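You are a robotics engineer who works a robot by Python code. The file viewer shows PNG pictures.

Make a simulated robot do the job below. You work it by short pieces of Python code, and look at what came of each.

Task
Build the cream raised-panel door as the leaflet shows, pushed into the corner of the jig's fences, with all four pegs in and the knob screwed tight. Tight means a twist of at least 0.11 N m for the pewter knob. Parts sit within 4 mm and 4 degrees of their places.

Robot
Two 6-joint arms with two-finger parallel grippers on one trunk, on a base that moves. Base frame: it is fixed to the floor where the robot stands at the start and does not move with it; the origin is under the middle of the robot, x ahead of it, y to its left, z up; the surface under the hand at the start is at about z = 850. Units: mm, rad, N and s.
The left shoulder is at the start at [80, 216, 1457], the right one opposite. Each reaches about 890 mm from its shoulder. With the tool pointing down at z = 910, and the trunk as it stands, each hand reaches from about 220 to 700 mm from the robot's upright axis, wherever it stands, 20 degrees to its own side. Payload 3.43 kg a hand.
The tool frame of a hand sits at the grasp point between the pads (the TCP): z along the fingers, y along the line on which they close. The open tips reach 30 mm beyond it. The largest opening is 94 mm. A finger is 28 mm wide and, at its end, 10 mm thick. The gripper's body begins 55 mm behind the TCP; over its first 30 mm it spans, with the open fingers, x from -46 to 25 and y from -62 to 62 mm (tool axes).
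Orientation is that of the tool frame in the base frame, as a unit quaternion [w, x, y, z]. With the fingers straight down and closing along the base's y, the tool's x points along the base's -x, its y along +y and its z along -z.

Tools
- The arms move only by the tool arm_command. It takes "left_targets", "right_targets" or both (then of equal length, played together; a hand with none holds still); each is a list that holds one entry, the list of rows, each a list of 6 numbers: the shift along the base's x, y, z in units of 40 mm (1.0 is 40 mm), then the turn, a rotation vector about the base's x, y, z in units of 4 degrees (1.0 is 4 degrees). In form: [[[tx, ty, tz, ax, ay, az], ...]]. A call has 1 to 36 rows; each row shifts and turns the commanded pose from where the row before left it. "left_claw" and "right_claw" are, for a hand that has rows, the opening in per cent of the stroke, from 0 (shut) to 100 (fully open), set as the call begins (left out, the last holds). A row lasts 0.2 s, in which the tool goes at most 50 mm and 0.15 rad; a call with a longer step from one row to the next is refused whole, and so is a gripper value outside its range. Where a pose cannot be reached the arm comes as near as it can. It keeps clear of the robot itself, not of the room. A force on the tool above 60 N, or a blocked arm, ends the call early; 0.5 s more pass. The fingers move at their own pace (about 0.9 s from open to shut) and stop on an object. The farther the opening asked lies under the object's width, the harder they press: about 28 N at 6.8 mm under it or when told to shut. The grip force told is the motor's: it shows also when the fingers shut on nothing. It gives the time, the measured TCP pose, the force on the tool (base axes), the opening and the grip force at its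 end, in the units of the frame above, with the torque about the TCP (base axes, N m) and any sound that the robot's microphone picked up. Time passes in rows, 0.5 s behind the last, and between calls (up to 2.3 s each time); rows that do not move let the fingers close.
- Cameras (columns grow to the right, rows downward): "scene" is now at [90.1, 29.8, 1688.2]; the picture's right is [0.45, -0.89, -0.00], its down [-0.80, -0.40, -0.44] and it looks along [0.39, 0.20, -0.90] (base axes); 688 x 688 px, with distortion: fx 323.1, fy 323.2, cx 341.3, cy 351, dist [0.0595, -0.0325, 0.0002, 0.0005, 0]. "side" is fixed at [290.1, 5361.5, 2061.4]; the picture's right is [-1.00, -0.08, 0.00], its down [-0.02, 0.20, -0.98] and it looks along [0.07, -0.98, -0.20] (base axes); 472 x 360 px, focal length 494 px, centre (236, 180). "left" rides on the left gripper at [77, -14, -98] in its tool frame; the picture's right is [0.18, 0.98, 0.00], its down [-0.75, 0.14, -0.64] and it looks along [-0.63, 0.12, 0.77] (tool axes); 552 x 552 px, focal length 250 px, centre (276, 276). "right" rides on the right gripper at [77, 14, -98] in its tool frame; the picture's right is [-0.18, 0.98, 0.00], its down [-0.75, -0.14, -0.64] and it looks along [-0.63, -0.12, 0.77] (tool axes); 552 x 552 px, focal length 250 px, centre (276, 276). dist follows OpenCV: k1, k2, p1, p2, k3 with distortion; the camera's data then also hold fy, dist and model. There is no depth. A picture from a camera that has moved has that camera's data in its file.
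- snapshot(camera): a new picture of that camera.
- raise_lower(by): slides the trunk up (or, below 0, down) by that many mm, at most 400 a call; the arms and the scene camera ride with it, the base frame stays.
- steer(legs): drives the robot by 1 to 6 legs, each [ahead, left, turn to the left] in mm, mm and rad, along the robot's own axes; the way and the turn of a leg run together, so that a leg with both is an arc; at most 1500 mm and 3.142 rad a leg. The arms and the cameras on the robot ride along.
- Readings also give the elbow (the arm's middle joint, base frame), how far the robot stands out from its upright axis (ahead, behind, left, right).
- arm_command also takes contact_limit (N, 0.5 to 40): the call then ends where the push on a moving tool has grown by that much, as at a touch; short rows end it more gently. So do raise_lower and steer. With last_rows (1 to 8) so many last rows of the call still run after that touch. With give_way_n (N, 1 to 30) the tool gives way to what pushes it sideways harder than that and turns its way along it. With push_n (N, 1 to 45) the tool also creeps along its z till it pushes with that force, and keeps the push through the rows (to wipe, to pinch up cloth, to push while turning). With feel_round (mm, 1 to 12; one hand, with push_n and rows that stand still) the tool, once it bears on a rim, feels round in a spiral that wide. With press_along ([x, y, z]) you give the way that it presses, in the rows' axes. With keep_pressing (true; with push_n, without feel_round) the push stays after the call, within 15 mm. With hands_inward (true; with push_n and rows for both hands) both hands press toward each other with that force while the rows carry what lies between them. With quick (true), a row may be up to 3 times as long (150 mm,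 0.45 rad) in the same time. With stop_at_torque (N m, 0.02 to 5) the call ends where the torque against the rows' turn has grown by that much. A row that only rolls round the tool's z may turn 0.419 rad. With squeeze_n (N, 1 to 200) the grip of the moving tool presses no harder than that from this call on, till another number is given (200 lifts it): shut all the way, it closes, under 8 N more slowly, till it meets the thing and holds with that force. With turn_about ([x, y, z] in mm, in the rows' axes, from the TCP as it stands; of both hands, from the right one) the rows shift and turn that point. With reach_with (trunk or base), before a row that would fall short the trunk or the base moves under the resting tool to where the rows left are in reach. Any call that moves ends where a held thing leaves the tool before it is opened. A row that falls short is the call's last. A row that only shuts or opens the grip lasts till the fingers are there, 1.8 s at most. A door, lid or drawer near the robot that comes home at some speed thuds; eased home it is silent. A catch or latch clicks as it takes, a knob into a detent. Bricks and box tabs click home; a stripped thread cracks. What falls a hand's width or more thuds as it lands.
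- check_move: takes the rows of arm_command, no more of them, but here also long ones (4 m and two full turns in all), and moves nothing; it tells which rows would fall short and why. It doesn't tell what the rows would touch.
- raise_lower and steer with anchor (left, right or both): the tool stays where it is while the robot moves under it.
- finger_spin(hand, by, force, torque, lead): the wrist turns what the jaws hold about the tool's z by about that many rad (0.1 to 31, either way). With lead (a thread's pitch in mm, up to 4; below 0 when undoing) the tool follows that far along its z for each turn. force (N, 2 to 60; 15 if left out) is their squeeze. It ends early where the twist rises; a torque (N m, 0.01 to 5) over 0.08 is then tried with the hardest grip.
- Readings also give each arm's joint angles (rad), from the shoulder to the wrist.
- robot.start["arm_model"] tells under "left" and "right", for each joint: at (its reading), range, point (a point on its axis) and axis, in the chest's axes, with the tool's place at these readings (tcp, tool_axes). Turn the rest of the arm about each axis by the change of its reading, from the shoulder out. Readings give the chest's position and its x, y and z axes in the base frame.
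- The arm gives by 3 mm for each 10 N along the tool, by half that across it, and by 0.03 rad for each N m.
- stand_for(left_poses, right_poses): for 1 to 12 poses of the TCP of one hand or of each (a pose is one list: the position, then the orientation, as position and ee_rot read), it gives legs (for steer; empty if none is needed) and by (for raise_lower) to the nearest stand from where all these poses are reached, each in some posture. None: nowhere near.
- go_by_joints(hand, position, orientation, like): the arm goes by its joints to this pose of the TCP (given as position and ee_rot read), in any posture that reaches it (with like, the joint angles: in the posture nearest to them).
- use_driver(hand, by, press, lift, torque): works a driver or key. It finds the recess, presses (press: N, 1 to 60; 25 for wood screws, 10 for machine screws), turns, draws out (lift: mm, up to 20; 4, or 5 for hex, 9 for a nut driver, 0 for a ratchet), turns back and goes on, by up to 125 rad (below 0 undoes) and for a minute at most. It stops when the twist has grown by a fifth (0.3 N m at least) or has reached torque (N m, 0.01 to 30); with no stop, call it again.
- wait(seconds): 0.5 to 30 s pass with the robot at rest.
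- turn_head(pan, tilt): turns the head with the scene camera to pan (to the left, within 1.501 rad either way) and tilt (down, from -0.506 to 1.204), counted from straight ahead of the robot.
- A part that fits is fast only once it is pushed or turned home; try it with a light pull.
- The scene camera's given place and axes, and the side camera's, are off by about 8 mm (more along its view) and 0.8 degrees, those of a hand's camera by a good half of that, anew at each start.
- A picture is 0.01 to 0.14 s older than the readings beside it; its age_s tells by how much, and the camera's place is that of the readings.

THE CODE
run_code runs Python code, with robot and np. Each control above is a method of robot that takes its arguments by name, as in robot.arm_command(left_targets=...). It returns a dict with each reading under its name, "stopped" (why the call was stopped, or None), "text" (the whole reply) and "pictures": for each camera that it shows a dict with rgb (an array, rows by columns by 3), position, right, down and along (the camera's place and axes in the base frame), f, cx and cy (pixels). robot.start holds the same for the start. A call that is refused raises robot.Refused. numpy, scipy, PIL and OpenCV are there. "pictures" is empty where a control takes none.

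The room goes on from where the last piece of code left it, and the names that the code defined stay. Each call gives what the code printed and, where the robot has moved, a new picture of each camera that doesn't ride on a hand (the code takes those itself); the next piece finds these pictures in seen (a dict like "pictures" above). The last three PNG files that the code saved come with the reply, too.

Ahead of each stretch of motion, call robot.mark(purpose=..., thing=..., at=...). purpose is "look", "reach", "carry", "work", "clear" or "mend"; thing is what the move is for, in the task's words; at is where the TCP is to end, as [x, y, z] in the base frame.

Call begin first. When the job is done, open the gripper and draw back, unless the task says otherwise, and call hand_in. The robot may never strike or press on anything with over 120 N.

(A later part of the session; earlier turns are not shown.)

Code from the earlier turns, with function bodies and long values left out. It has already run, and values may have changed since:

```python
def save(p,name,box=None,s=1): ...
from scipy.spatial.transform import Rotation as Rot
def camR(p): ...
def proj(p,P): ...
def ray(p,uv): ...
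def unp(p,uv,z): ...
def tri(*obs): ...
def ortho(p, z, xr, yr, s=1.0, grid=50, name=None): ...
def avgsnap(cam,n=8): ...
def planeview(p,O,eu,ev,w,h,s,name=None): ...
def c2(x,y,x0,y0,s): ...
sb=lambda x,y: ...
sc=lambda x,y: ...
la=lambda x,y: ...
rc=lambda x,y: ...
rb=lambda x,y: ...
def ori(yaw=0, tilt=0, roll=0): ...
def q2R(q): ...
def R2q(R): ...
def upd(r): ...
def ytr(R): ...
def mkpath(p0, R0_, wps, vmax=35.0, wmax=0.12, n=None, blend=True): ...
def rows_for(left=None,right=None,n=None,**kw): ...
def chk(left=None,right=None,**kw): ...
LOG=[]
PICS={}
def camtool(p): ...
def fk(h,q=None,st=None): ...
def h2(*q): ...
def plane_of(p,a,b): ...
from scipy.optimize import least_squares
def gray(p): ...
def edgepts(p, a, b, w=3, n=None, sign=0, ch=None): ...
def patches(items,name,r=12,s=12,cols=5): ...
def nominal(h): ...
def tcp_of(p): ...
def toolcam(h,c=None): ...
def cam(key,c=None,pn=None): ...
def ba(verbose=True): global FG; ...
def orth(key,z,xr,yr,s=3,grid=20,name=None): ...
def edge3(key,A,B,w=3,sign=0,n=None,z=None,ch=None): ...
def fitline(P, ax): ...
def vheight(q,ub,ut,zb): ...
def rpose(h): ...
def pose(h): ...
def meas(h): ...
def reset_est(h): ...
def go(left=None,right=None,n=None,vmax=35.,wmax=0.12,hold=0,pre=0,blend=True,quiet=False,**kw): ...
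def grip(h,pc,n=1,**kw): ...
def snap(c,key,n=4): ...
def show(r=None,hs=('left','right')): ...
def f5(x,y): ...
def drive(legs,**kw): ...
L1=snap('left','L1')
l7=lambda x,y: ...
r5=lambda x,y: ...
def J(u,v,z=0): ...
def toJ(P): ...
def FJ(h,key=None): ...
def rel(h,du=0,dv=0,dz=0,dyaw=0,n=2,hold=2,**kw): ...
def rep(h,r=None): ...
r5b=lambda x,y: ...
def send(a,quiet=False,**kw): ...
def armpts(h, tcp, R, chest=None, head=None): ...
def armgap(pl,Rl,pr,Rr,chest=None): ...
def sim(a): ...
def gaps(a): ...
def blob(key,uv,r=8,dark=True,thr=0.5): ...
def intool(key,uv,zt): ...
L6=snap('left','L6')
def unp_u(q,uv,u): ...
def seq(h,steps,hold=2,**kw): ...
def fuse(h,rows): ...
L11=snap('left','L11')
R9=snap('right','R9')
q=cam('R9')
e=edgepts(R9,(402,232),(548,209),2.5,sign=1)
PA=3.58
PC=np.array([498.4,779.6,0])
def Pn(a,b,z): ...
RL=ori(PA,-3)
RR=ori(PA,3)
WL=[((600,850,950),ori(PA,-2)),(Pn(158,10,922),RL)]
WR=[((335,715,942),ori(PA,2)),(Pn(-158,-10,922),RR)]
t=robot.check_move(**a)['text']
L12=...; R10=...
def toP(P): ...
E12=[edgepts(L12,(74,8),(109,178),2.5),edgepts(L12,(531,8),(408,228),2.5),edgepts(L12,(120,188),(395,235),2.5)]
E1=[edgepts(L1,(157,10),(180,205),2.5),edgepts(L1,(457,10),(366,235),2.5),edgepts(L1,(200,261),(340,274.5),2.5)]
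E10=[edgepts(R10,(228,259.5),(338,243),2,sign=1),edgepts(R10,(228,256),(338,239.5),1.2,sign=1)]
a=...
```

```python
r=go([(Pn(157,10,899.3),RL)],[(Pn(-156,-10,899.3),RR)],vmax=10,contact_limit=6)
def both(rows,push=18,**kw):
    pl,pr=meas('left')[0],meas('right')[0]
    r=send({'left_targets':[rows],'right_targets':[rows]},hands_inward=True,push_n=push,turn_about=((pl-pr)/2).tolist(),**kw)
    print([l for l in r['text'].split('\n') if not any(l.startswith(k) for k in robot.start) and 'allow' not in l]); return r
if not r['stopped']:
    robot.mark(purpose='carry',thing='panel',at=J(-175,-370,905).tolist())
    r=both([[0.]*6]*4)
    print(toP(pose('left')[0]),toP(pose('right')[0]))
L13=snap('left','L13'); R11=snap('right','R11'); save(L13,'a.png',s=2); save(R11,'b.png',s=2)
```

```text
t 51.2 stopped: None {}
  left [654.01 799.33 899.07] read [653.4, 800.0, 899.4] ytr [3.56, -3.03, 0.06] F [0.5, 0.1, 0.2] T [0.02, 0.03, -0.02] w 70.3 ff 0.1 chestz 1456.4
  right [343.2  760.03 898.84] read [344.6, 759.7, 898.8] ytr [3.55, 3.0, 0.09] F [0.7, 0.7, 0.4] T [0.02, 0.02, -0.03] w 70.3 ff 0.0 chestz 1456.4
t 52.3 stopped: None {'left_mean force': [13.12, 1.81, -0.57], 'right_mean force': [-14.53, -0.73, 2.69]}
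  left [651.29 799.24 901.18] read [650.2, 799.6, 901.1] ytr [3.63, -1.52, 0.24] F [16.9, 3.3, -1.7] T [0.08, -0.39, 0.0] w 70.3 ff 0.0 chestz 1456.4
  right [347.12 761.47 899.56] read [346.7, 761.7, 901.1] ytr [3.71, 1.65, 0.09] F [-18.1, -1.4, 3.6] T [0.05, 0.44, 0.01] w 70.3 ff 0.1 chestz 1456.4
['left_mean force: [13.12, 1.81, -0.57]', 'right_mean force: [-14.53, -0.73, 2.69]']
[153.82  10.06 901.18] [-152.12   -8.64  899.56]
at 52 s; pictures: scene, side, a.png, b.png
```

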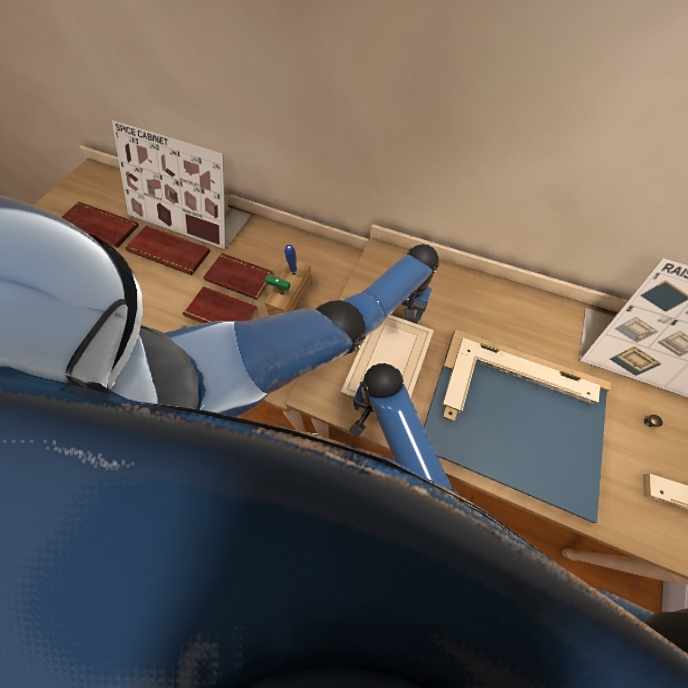

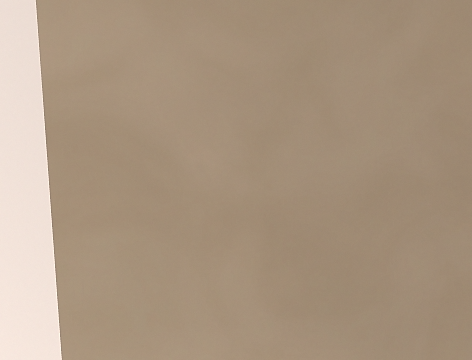

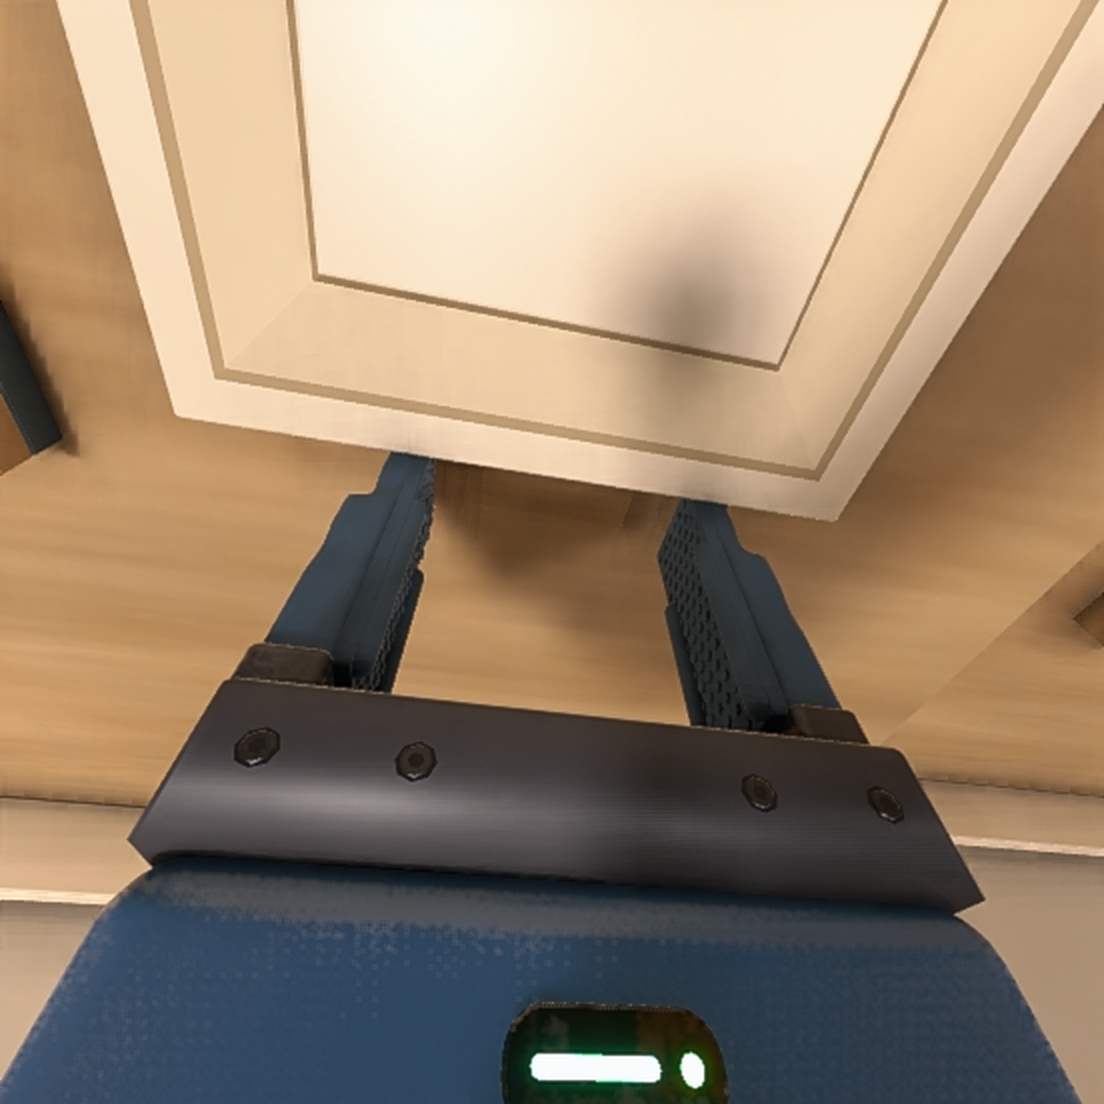

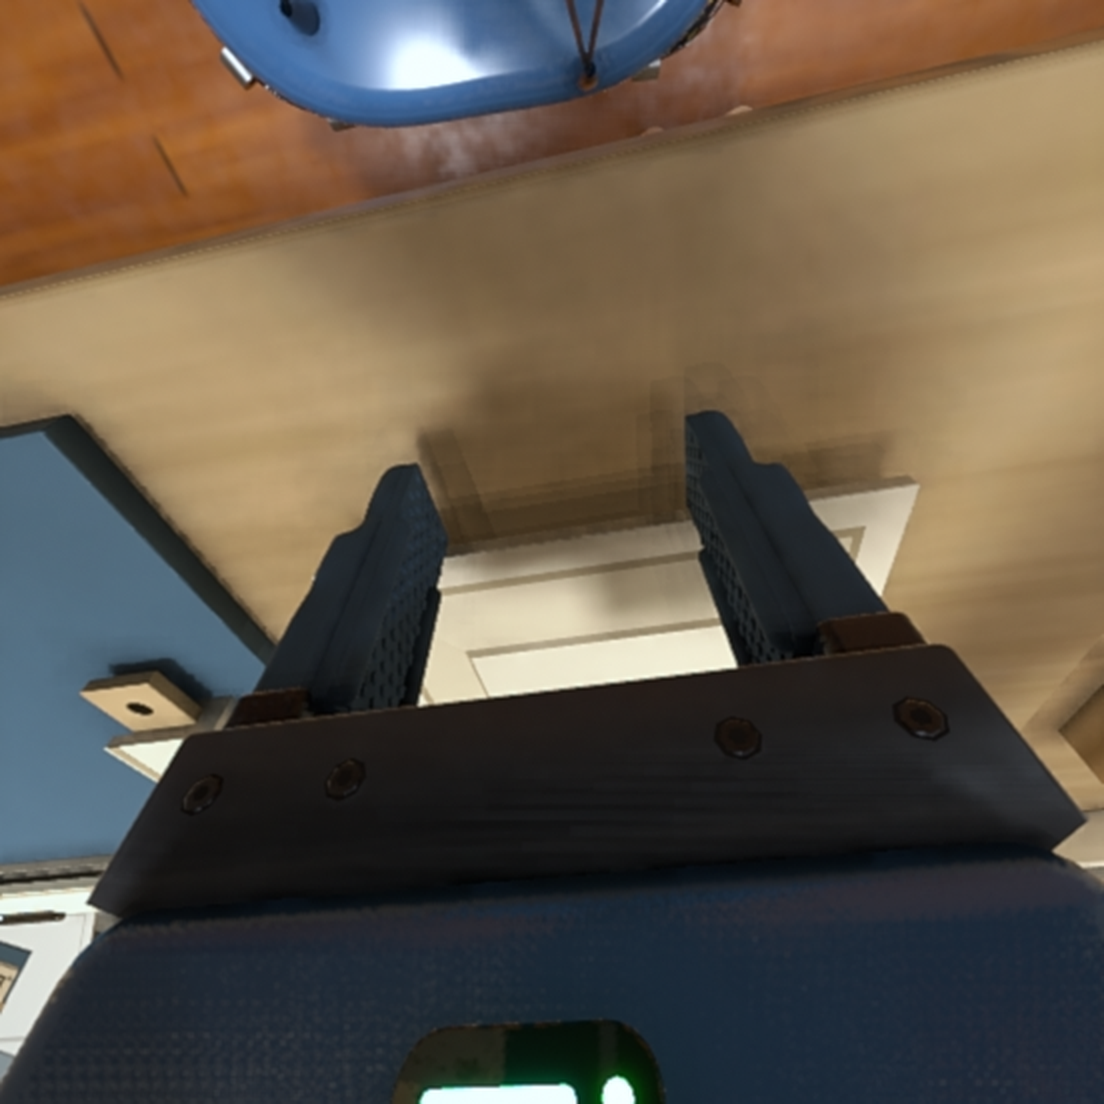

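```python
r=both([[0,0,z/40,0,0,0] for z in(2,5,8,9,6,2)]+[[0.]*6]*2)
L14=snap('left','L14'); R12=snap('right','R12'); save(L14,'a.png',s=2); save(R12,'b.png',s=2)
```

```text
t 54.0 stopped: None {'left_mean force': [18.19, 2.07, -2.59], 'right_mean force': [-18.05, -1.95, -2.7]}
  left [651.06 798.17 932.17] read [650.0, 798.9, 932.4] ytr [3.72, -1.5, 0.02] F [18.0, 1.6, -3.6] T [0.03, -0.48, 0.01] w 70.3 ff 0.1 chestz 1456.0
  right [347.07 760.3  928.7 ] read [347.2, 760.5, 928.8] ytr [3.8, 1.45, -0.11] F [-17.7, -2.3, -2.6] T [0.0, 0.47, 0.01] w 70.3 ff 0.0 chestz 1456.0
['left_mean force: [18.19, 2.07, -2.59]', 'right_mean force: [-18.05, -1.95, -2.7]']
at 54 s; pictures: scene, side, a.png, b.png
```

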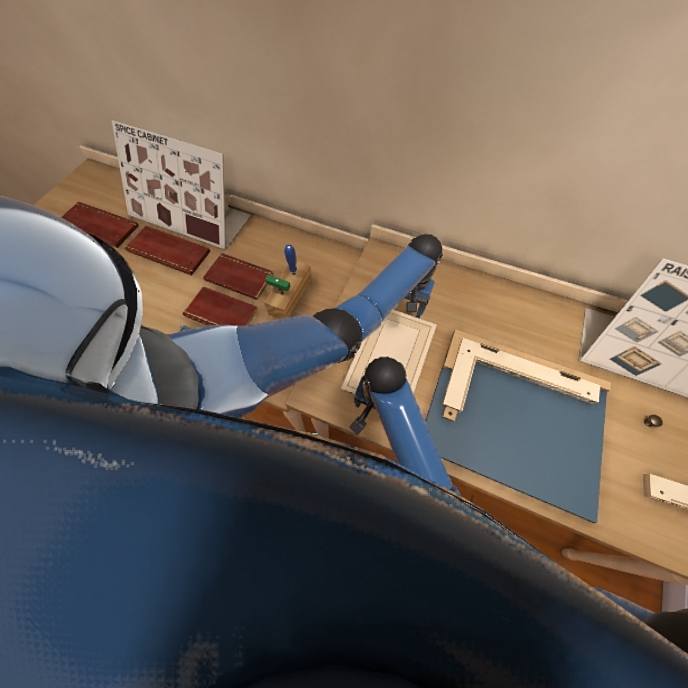

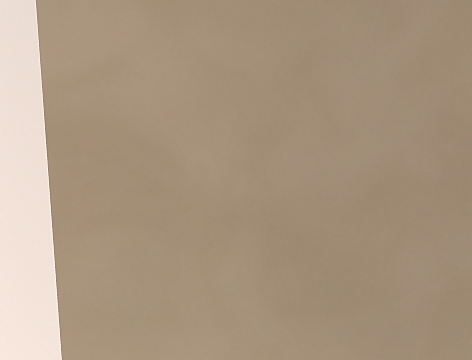

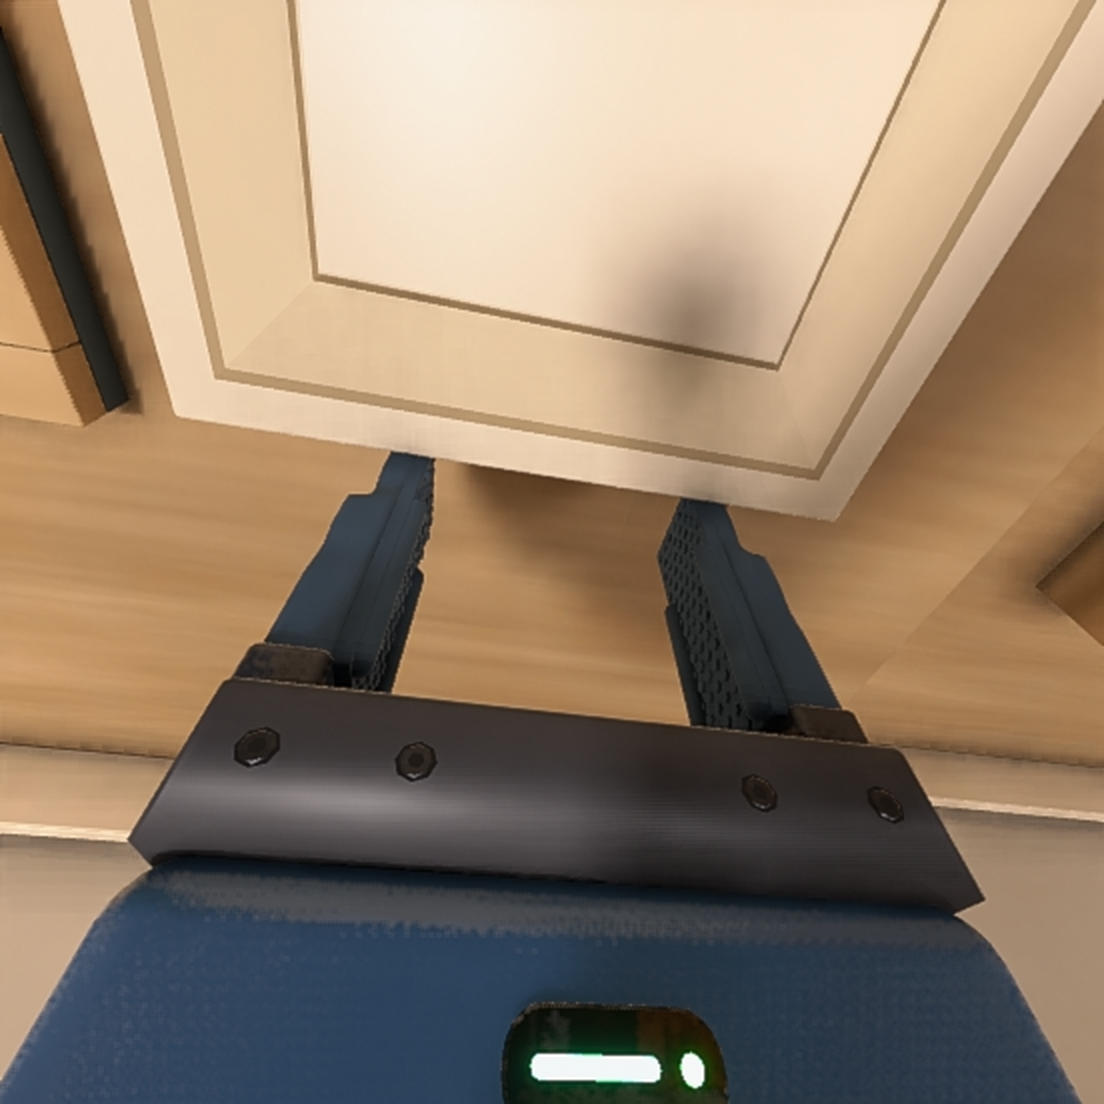

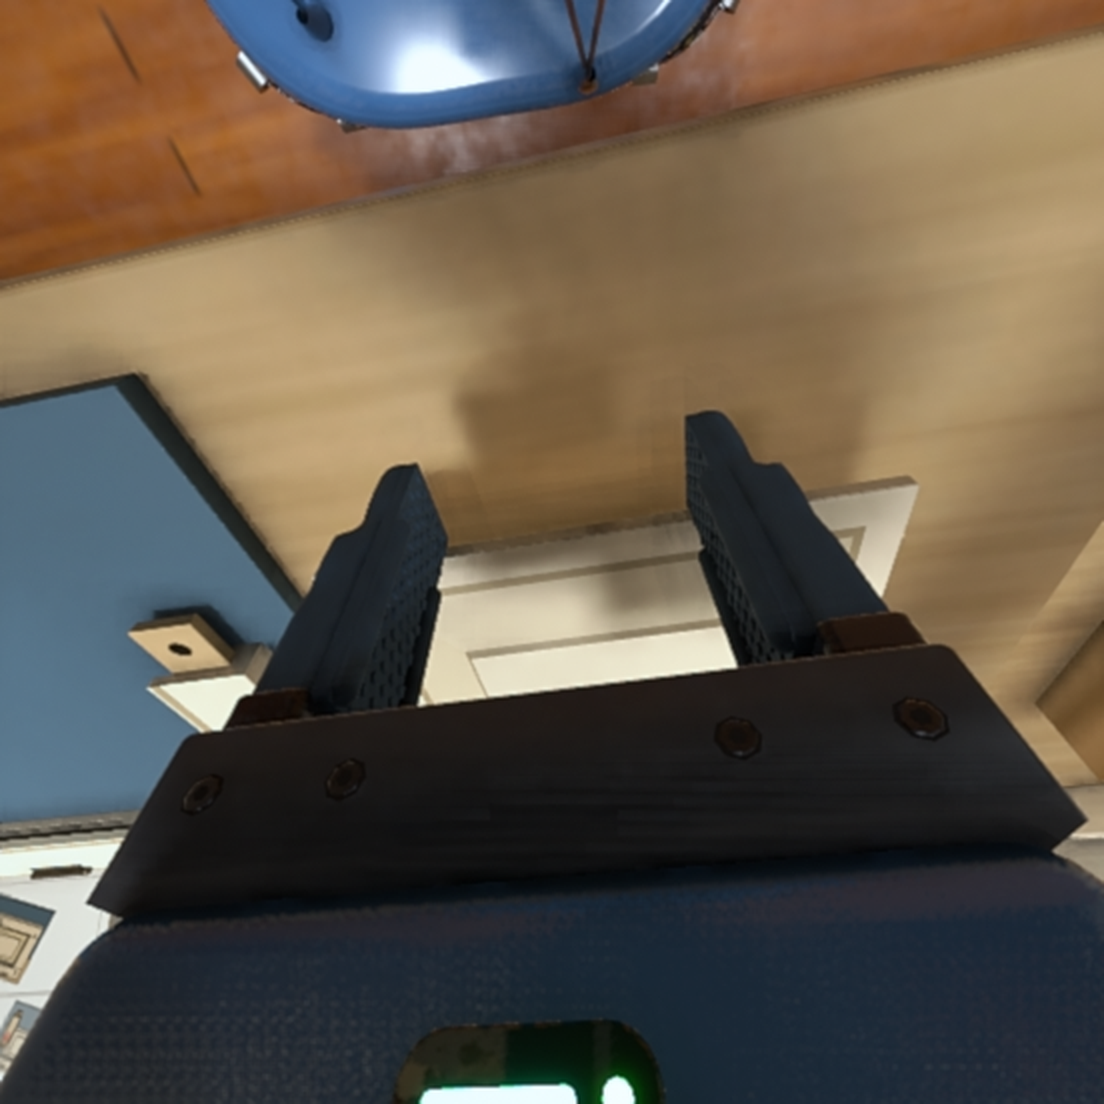

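```python
pl,Rl=meas('left'); pr,Rr=meas('right'); M=(pl+pr)/2
T=J(-148,-224,M[2]+2)
rows=mkpath(M,Rot.identity(),[(np.array([503,690,M[2]+8]),Rot.from_euler('z',40,degrees=True)),(np.array([512,540,M[2]+8]),Rot.from_euler('z',75,degrees=True)),(T,Rot.from_euler('z',89.8,degrees=True))],vmax=24,wmax=0.1)
print(len(rows))
def split(rows,pl,pr):
    M=(pl+pr)/2; out={'left_targets':[[]],'right_targets':[[]]}; P={'left':pl,'right':pr}
    for r in rows:
        dR=Rot.from_rotvec(np.radians(np.array(r[3:])*4)); M2=M+np.array(r[:3])*40
        for h in P:
            n=M2+dR.apply(P[h]-M); out[h+'_targets'][0].append(np.r_[(n-P[h])/40,r[3:]].tolist()); P[h]=n
        M=M2
    return out
a=split(rows,pl,pr); print(gaps(a),[np.abs(np.linalg.norm(np.array(a[k][0])[:,:3],axis=1)).max()*40 for k in a]); t=robot.check_move(**a)['text']; print(t)
if t.startswith('every row'):
    r=both(rows+[[0.]*6]*2)
    L15=snap('left','L15'); R13=snap('right','R13'); S7=snap('scene','S7',8); save(L15,'a.png',s=2); save(R13,'b.png',s=2); save(S7,'c.png',(320,290,480,440),6)
```

```text
22
[123. 130. 148. 171. 194. 216. 237. 257. 275. 292. 305. 306. 306. 306. 306. 306. 305. 296. 287. 276. 264. 254. 249.] [np.float64(23.986904490845788), np.float64(34.27176485602426)]
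every row is in reach
t 59.3 stopped: None {'left_mean force': [0.09, -0.38, -1.03], 'right_mean force': [-0.21, 0.22, -0.22]}
  left [515.85 474.4  932.33] read [516.5, 475.6, 932.7] ytr [93.65, -2.82, 0.14] F [0.4, 0.6, -1.1] T [0.02, -0.01, 0.0] w 70.3 ff 0.0 chestz 1456.0
  right [544.13 284.78 932.6 ] read [543.6, 285.1, 932.3] ytr [93.19, 2.98, 0.15] F [0.7, 0.1, -0.1] T [-0.03, 0.0, 0.0] w 70.3 ff 0.0 chestz 1456.0
['left_mean force: [0.09, -0.38, -1.03]', 'right_mean force: [-0.21, 0.22, -0.22]']
at 59 s; pictures: scene, side, a.png, b.png, c.png
```

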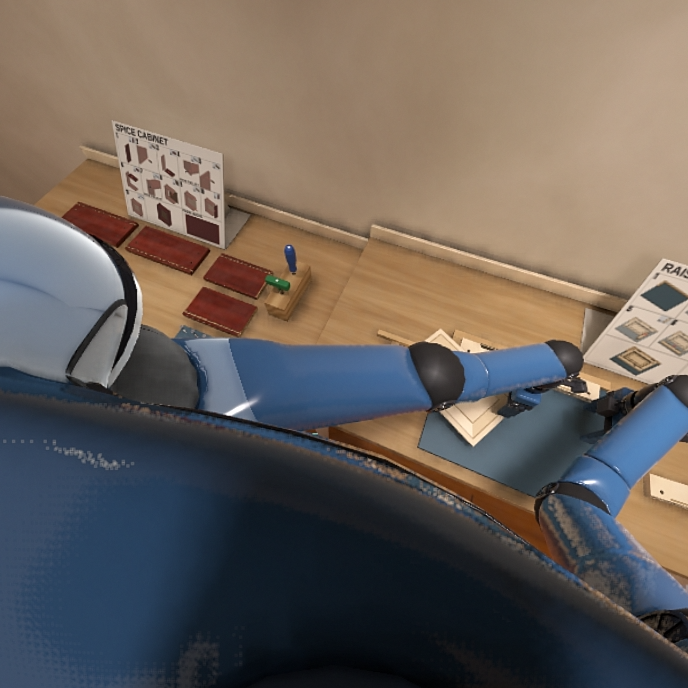

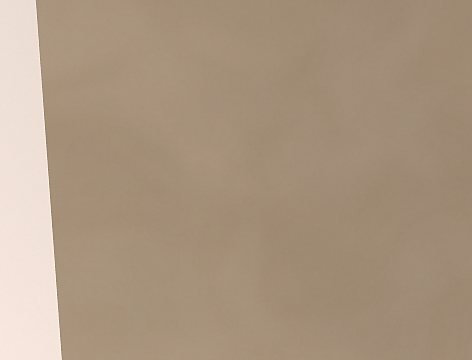

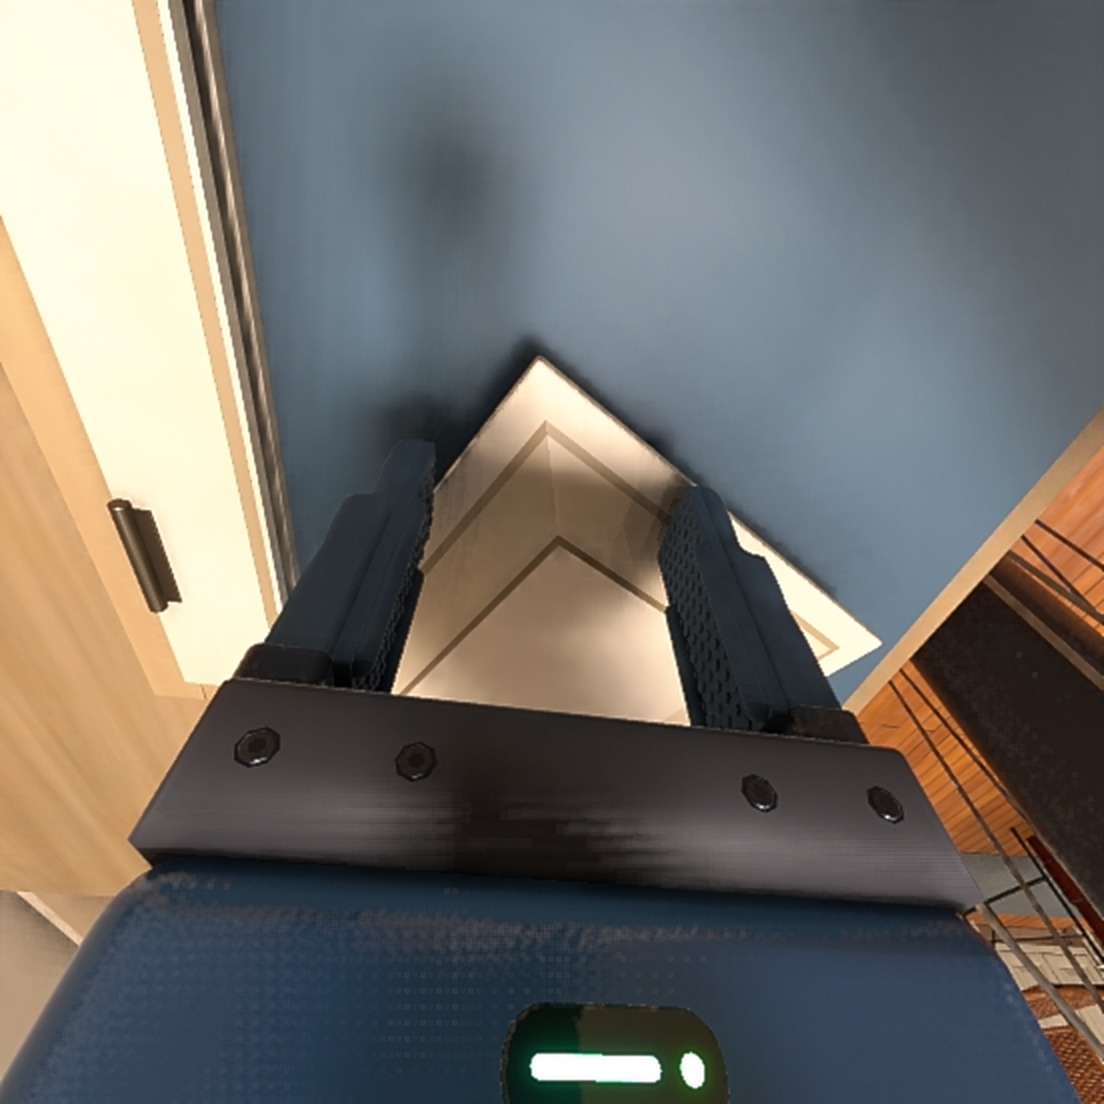

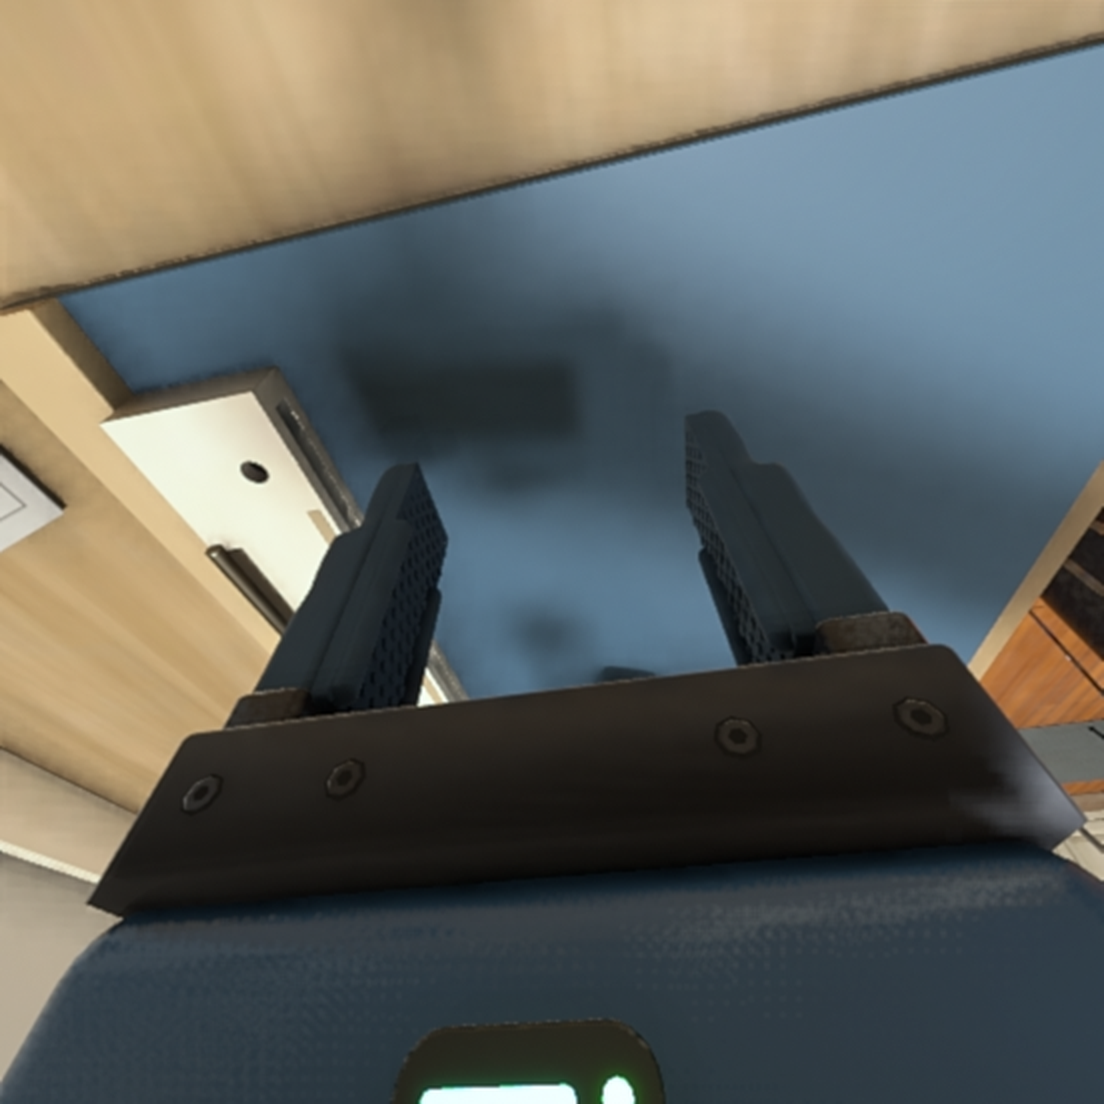

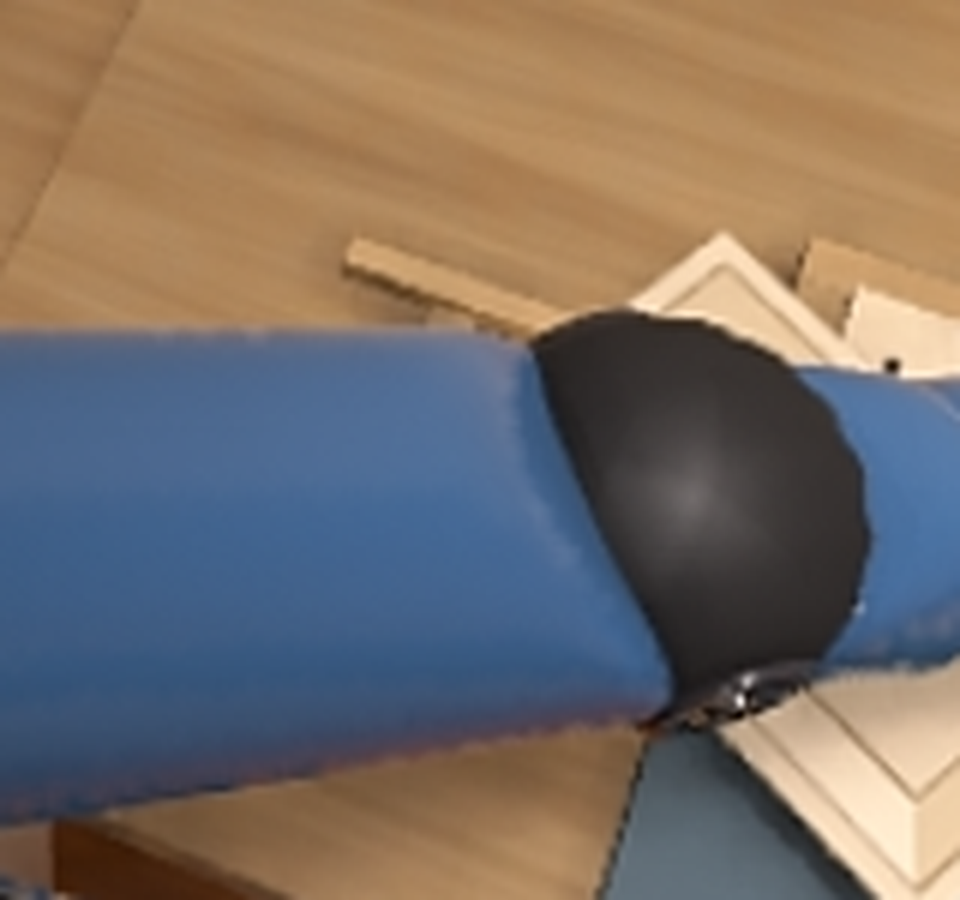

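```python
print(LOG[-1])
S7=PICS['S7']
patches([('L15',(269.7,177.7)),('L15',(441.5,321)),('L15',(273,209.5)),('L15',(420,323.5)),('L15',(279.5,268)),('S7',c2(724,232,320,290,6)),('S7',(473.5,446)),('S7',c2(724,263,320,290,6)),('S7',c2(892,366,320,290,6)),('S7',c2(860,286,320,290,6))],'a.png')
orth('S7',885,(300,720),(380,900),2.5,20,'b.png'); orth('L15',885,(300,720),(380,800),2.5,20,'c.png');
```

```text
t: 59.3
left_position: [516.5, 475.6, 932.7]
left_ee_rot: [0.018, 0.728, -0.685, 0.017]
left_force: [0.4, 0.6, -1.1]
left_mean force: [0.09, -0.38, -1.03]
left_ft_torque: [0.02, -0.01, 0.0]
left_grip_width: 70.3
left_finger_force: 0.0
left_joint angles: [-0.82, 0.918, 0.0, 0.36, 0.035, -1.241, 2.442]
left_elbow: [314.3, 700.7, 1265.4]
right_position: [543.6, 285.1, 932.3]
right_ee_rot: [-0.017, 0.726, -0.687, -0.021]
right_force: [0.7, 0.1, -0.1]
right_mean force: [-0.21, 0.22, -0.22]
right_ft_torque: [-0.03, 0.0, 0.0]
right_grip_width: 70.3
right_finger_force: 0.0
right_joint angles: [0.466, 0.394, 0.0, 1.299, 0.045, -1.723, -2.086]
right_elbow: [259.8, 421.2, 1138.2]
left joints allow a turn about the tool's z of: [5.411, -0.524]
right joints allow a turn about the tool's z of: [5.061, -0.873]
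trunk travel left (down, up): [-788.0, 52.0]
robot x, y, heading: [24.4, 708.6, -0.0]
stands out: [572.0, 394.0, 353.0, 537.0]
chest position: [22.3, 710.9, 1456.0]
chest axes: [[1.0, 0.0006, -0.0003], [-0.0006, 1.0, 0.0002], [0.0003, -0.0002, 1.0]]
head pan, tilt: [0.463, 1.115]
at 59 s; pictures: a.png, b.png, c.png
```

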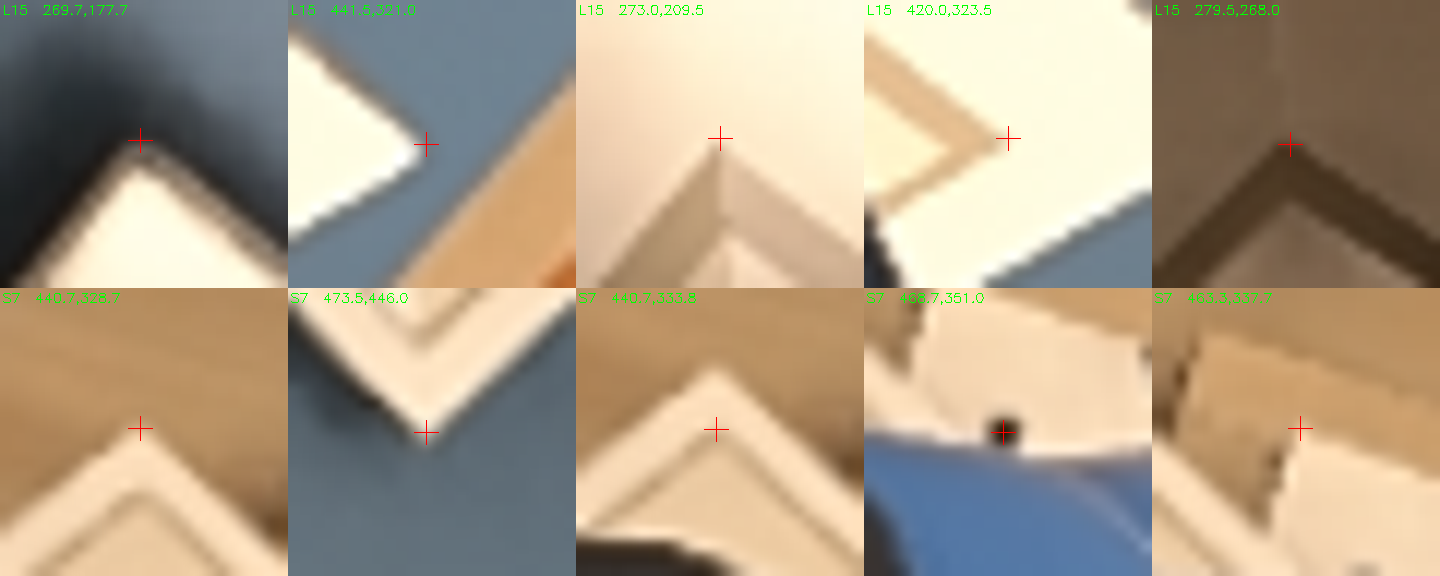

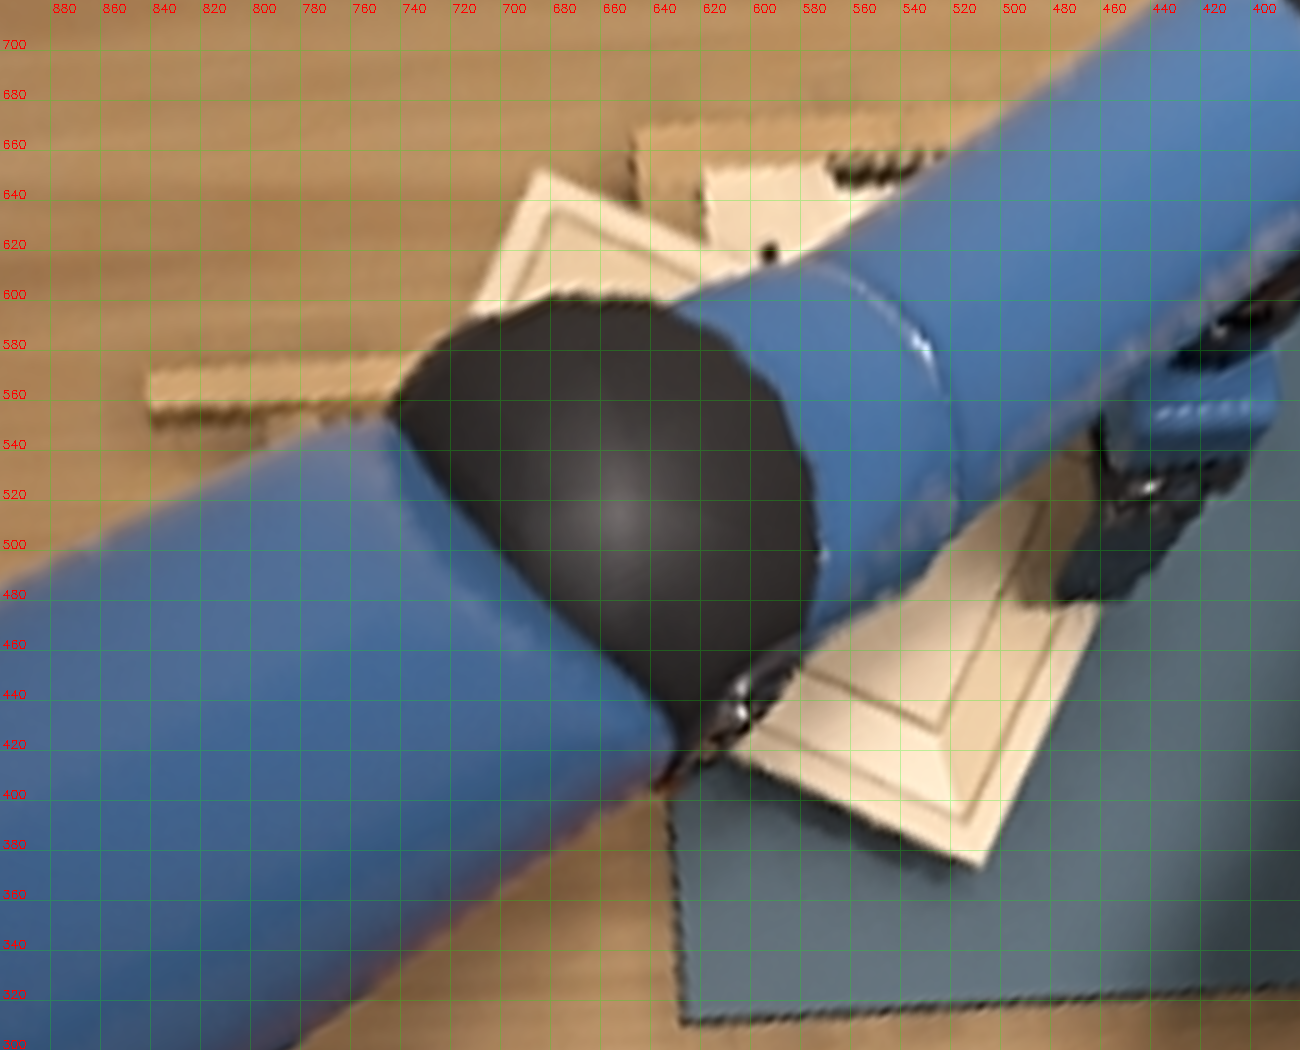

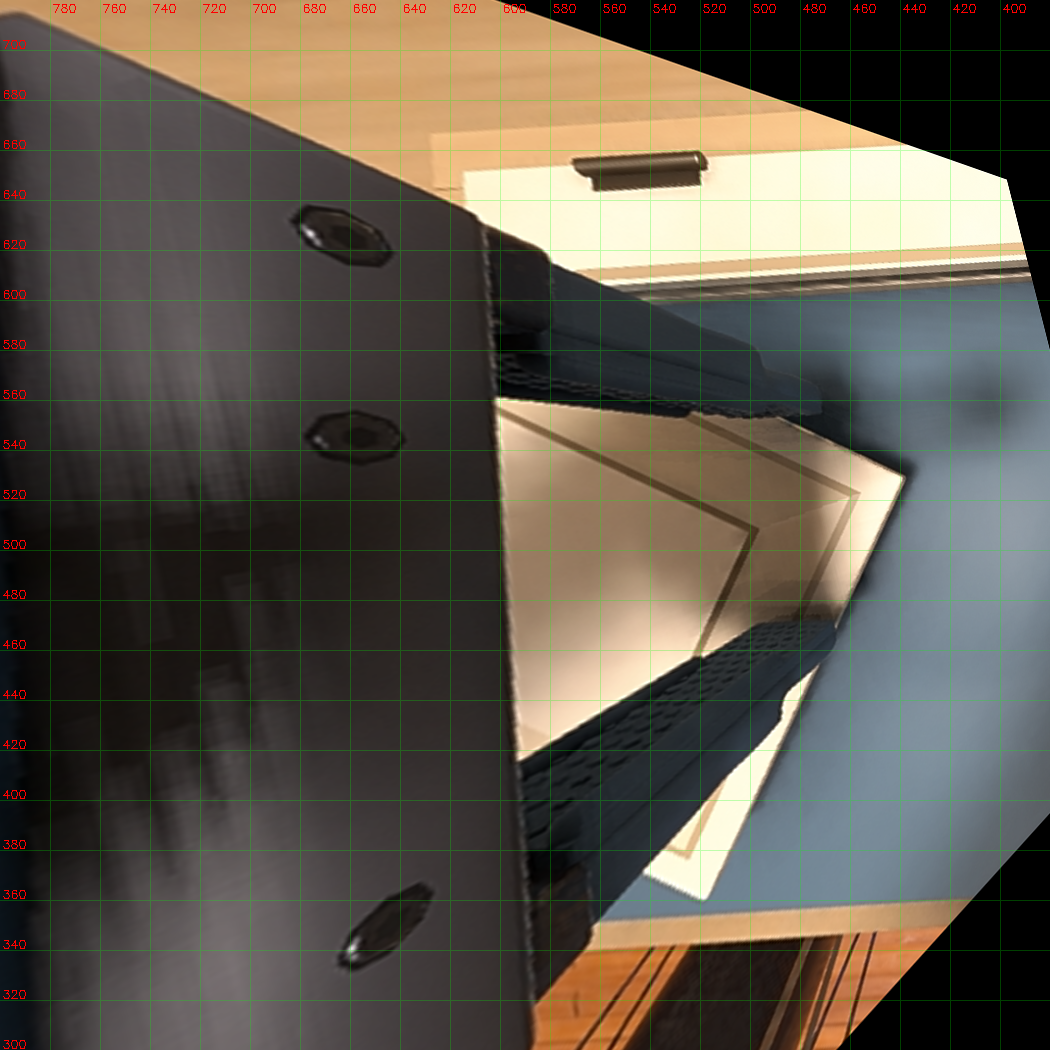

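```python
HL,HW=137.7,87.5
def panfit(edges,pts,x0,flat=False):
    # x=[cx,cy,ztop,yaw,pitch,roll]; edges: (key,pixels,side) side in a+,a-,b+,b- ; pts: (key,uv,(a,b,dz))
    def Rm(x): return Rot.from_euler('ZYX',x[3:],degrees=True)
    SD={'a+':[(HL,-HW),(HL,HW)],'a-':[(-HL,-HW),(-HL,HW)],'b+':[(-HL,HW),(HL,HW)],'b-':[(-HL,-HW),(HL,-HW)]}
    C={k:cam(k) for k in {e[0] for e in edges}|{p[0] for p in pts}}
    def res(x):
        R=Rm(x); r=[]
        for k,e,s in edges:
            A,B=[x[:3]+R.apply([a,b,0]) for a,b in SD[s]]; q=C[k]; n=np.cross(A-q['position'],B-q['position']); n/=np.linalg.norm(n)
            r.append(ray(q,e)@n*q['f']*(0.5 if k[0]=='S' else 1)/np.sqrt(len(e)/3))
        for k,uv,m in pts: r.append((proj(C[k],x[:3]+R.apply(m))-uv)*(0.5 if k[0]=='S' else 1))
        r.append(x[4:]*(10 if flat else 0.01))
        return np.concatenate(r)
    s=least_squares(res,x0); print('fit',s.x,'rms',np.sqrt(np.mean(s.fun**2)),'sd',0.5*np.sqrt(np.diag(np.linalg.inv(s.jac.T@s.jac)))); return s.x
pts=[('L15',(269.7,179.3),(-HL,-HW,0)),('L15',(441.3,321.8),(-HL,HW,0)),('S7',(440.7,328.3),(HL,-HW,0)),('S7',(473.5,446.4),(-HL,HW,0))]
edges=[('L15',edgepts(L15,(266,184),(222,238),1.5,sign=0),'b-'),('L15',edgepts(L15,(275,184),(342,239),1.5),'a-'),('L15',edgepts(L15,(438,324),(418,335),1.5),'b+')]
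x=panfit(edges,pts,np.array([505,600,895,64,0,0.])); print(toJ(x[:3]))
print('stile check',toJ(unp(cam('S7'),(468.7,351),882.5)),toJ(unp(cam('R13'),blob('R13',(127,236),11),882.5)),toJ(unp(cam('R13'),[(51,212.5),(126.5,196)],882.5)),toJ(unp(cam('L15'),(92.5,341),882.5)))
print('rest',unp(cam('S7'),[c2(355,238,320,290,6),c2(345,262,320,290,6),c2(530,335,320,290,6)],866))
print(vheight(cam('S7'),c2(343,272,320,290,6),c2(345,260,320,290,6),850.5))
```

```text
fit [510.21 596.43 893.83  64.54   1.29  -1.09] rms 0.3261419614726723 sd [0.78 0.88 2.14 0.26 1.1  0.93]
[-147.42  -12.16  893.83]
stile check [-37.8  -23.43 882.5 ] [ -36.08 -332.81  882.5 ] [[  -1.81 -357.07  882.5 ]
 [ -51.39 -357.54  882.5 ]] [ -3.03   1.11 882.5 ]
rest [[581.01 843.94 866.  ]
 [566.48 842.9  866.  ]
 [569.6  747.57 866.  ]]
(array([569.39, 843.48, 850.5 ]), np.float64(12.20000000000391), np.float64(0.10843527178401553))
at 59 s; pictures: none, as the robot has not moved
```

```python
robot.mark(purpose='mend',thing='panel',at=[577,736,909])
PA=64.5; PC=np.array([510.2,596.4,0])
RL=ori(PA,-9); RR=ori(PA,9)
pl,Rl=pose('left'); pr,Rr=pose('right')
WL=[(pl+[2,8,22],Rl),((555,650,956),ori(75,-7)),(Pn(161,0,950),RL),(Pn(161,0,935),RL)]
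WR=[((500,350,940),ori(82,5)),(Pn(-163,0,940),RR),(Pn(-161,0,935),RR)]
a=rows_for(WL,WR,vmax=32); print(gaps(a)); t=robot.check_move(**a)['text']; print(t)
if t.startswith('every row'):
    r=send(a)
    L16=snap('left','L16'); R14=snap('right','R14'); S8=snap('scene','S8'); save(L16,'a.png',s=2); save(R14,'b.png',s=2)
```

```text
[175. 176. 189. 203. 217. 232. 247. 264. 280. 297. 314. 324. 322.]
every row is in reach
t 62.2 stopped: None {}
  left [579.63 742.16 934.86] read [579.9, 743.1, 935.5] ytr [64.48, -9.22, -0.12] F [-0.8, -0.2, 0.8] T [-0.02, 0.02, 0.0] w 70.3 ff 0.1 chestz 1456.0
  right [440.33 450.74 935.12] read [439.5, 450.8, 935.4] ytr [64.78, 8.95, 0.02] F [-0.1, 0.0, 0.0] T [-0.02, -0.01, 0.0] w 70.3 ff 0.0 chestz 1456.0
at 62 s; pictures: scene, side, a.png, b.png
```

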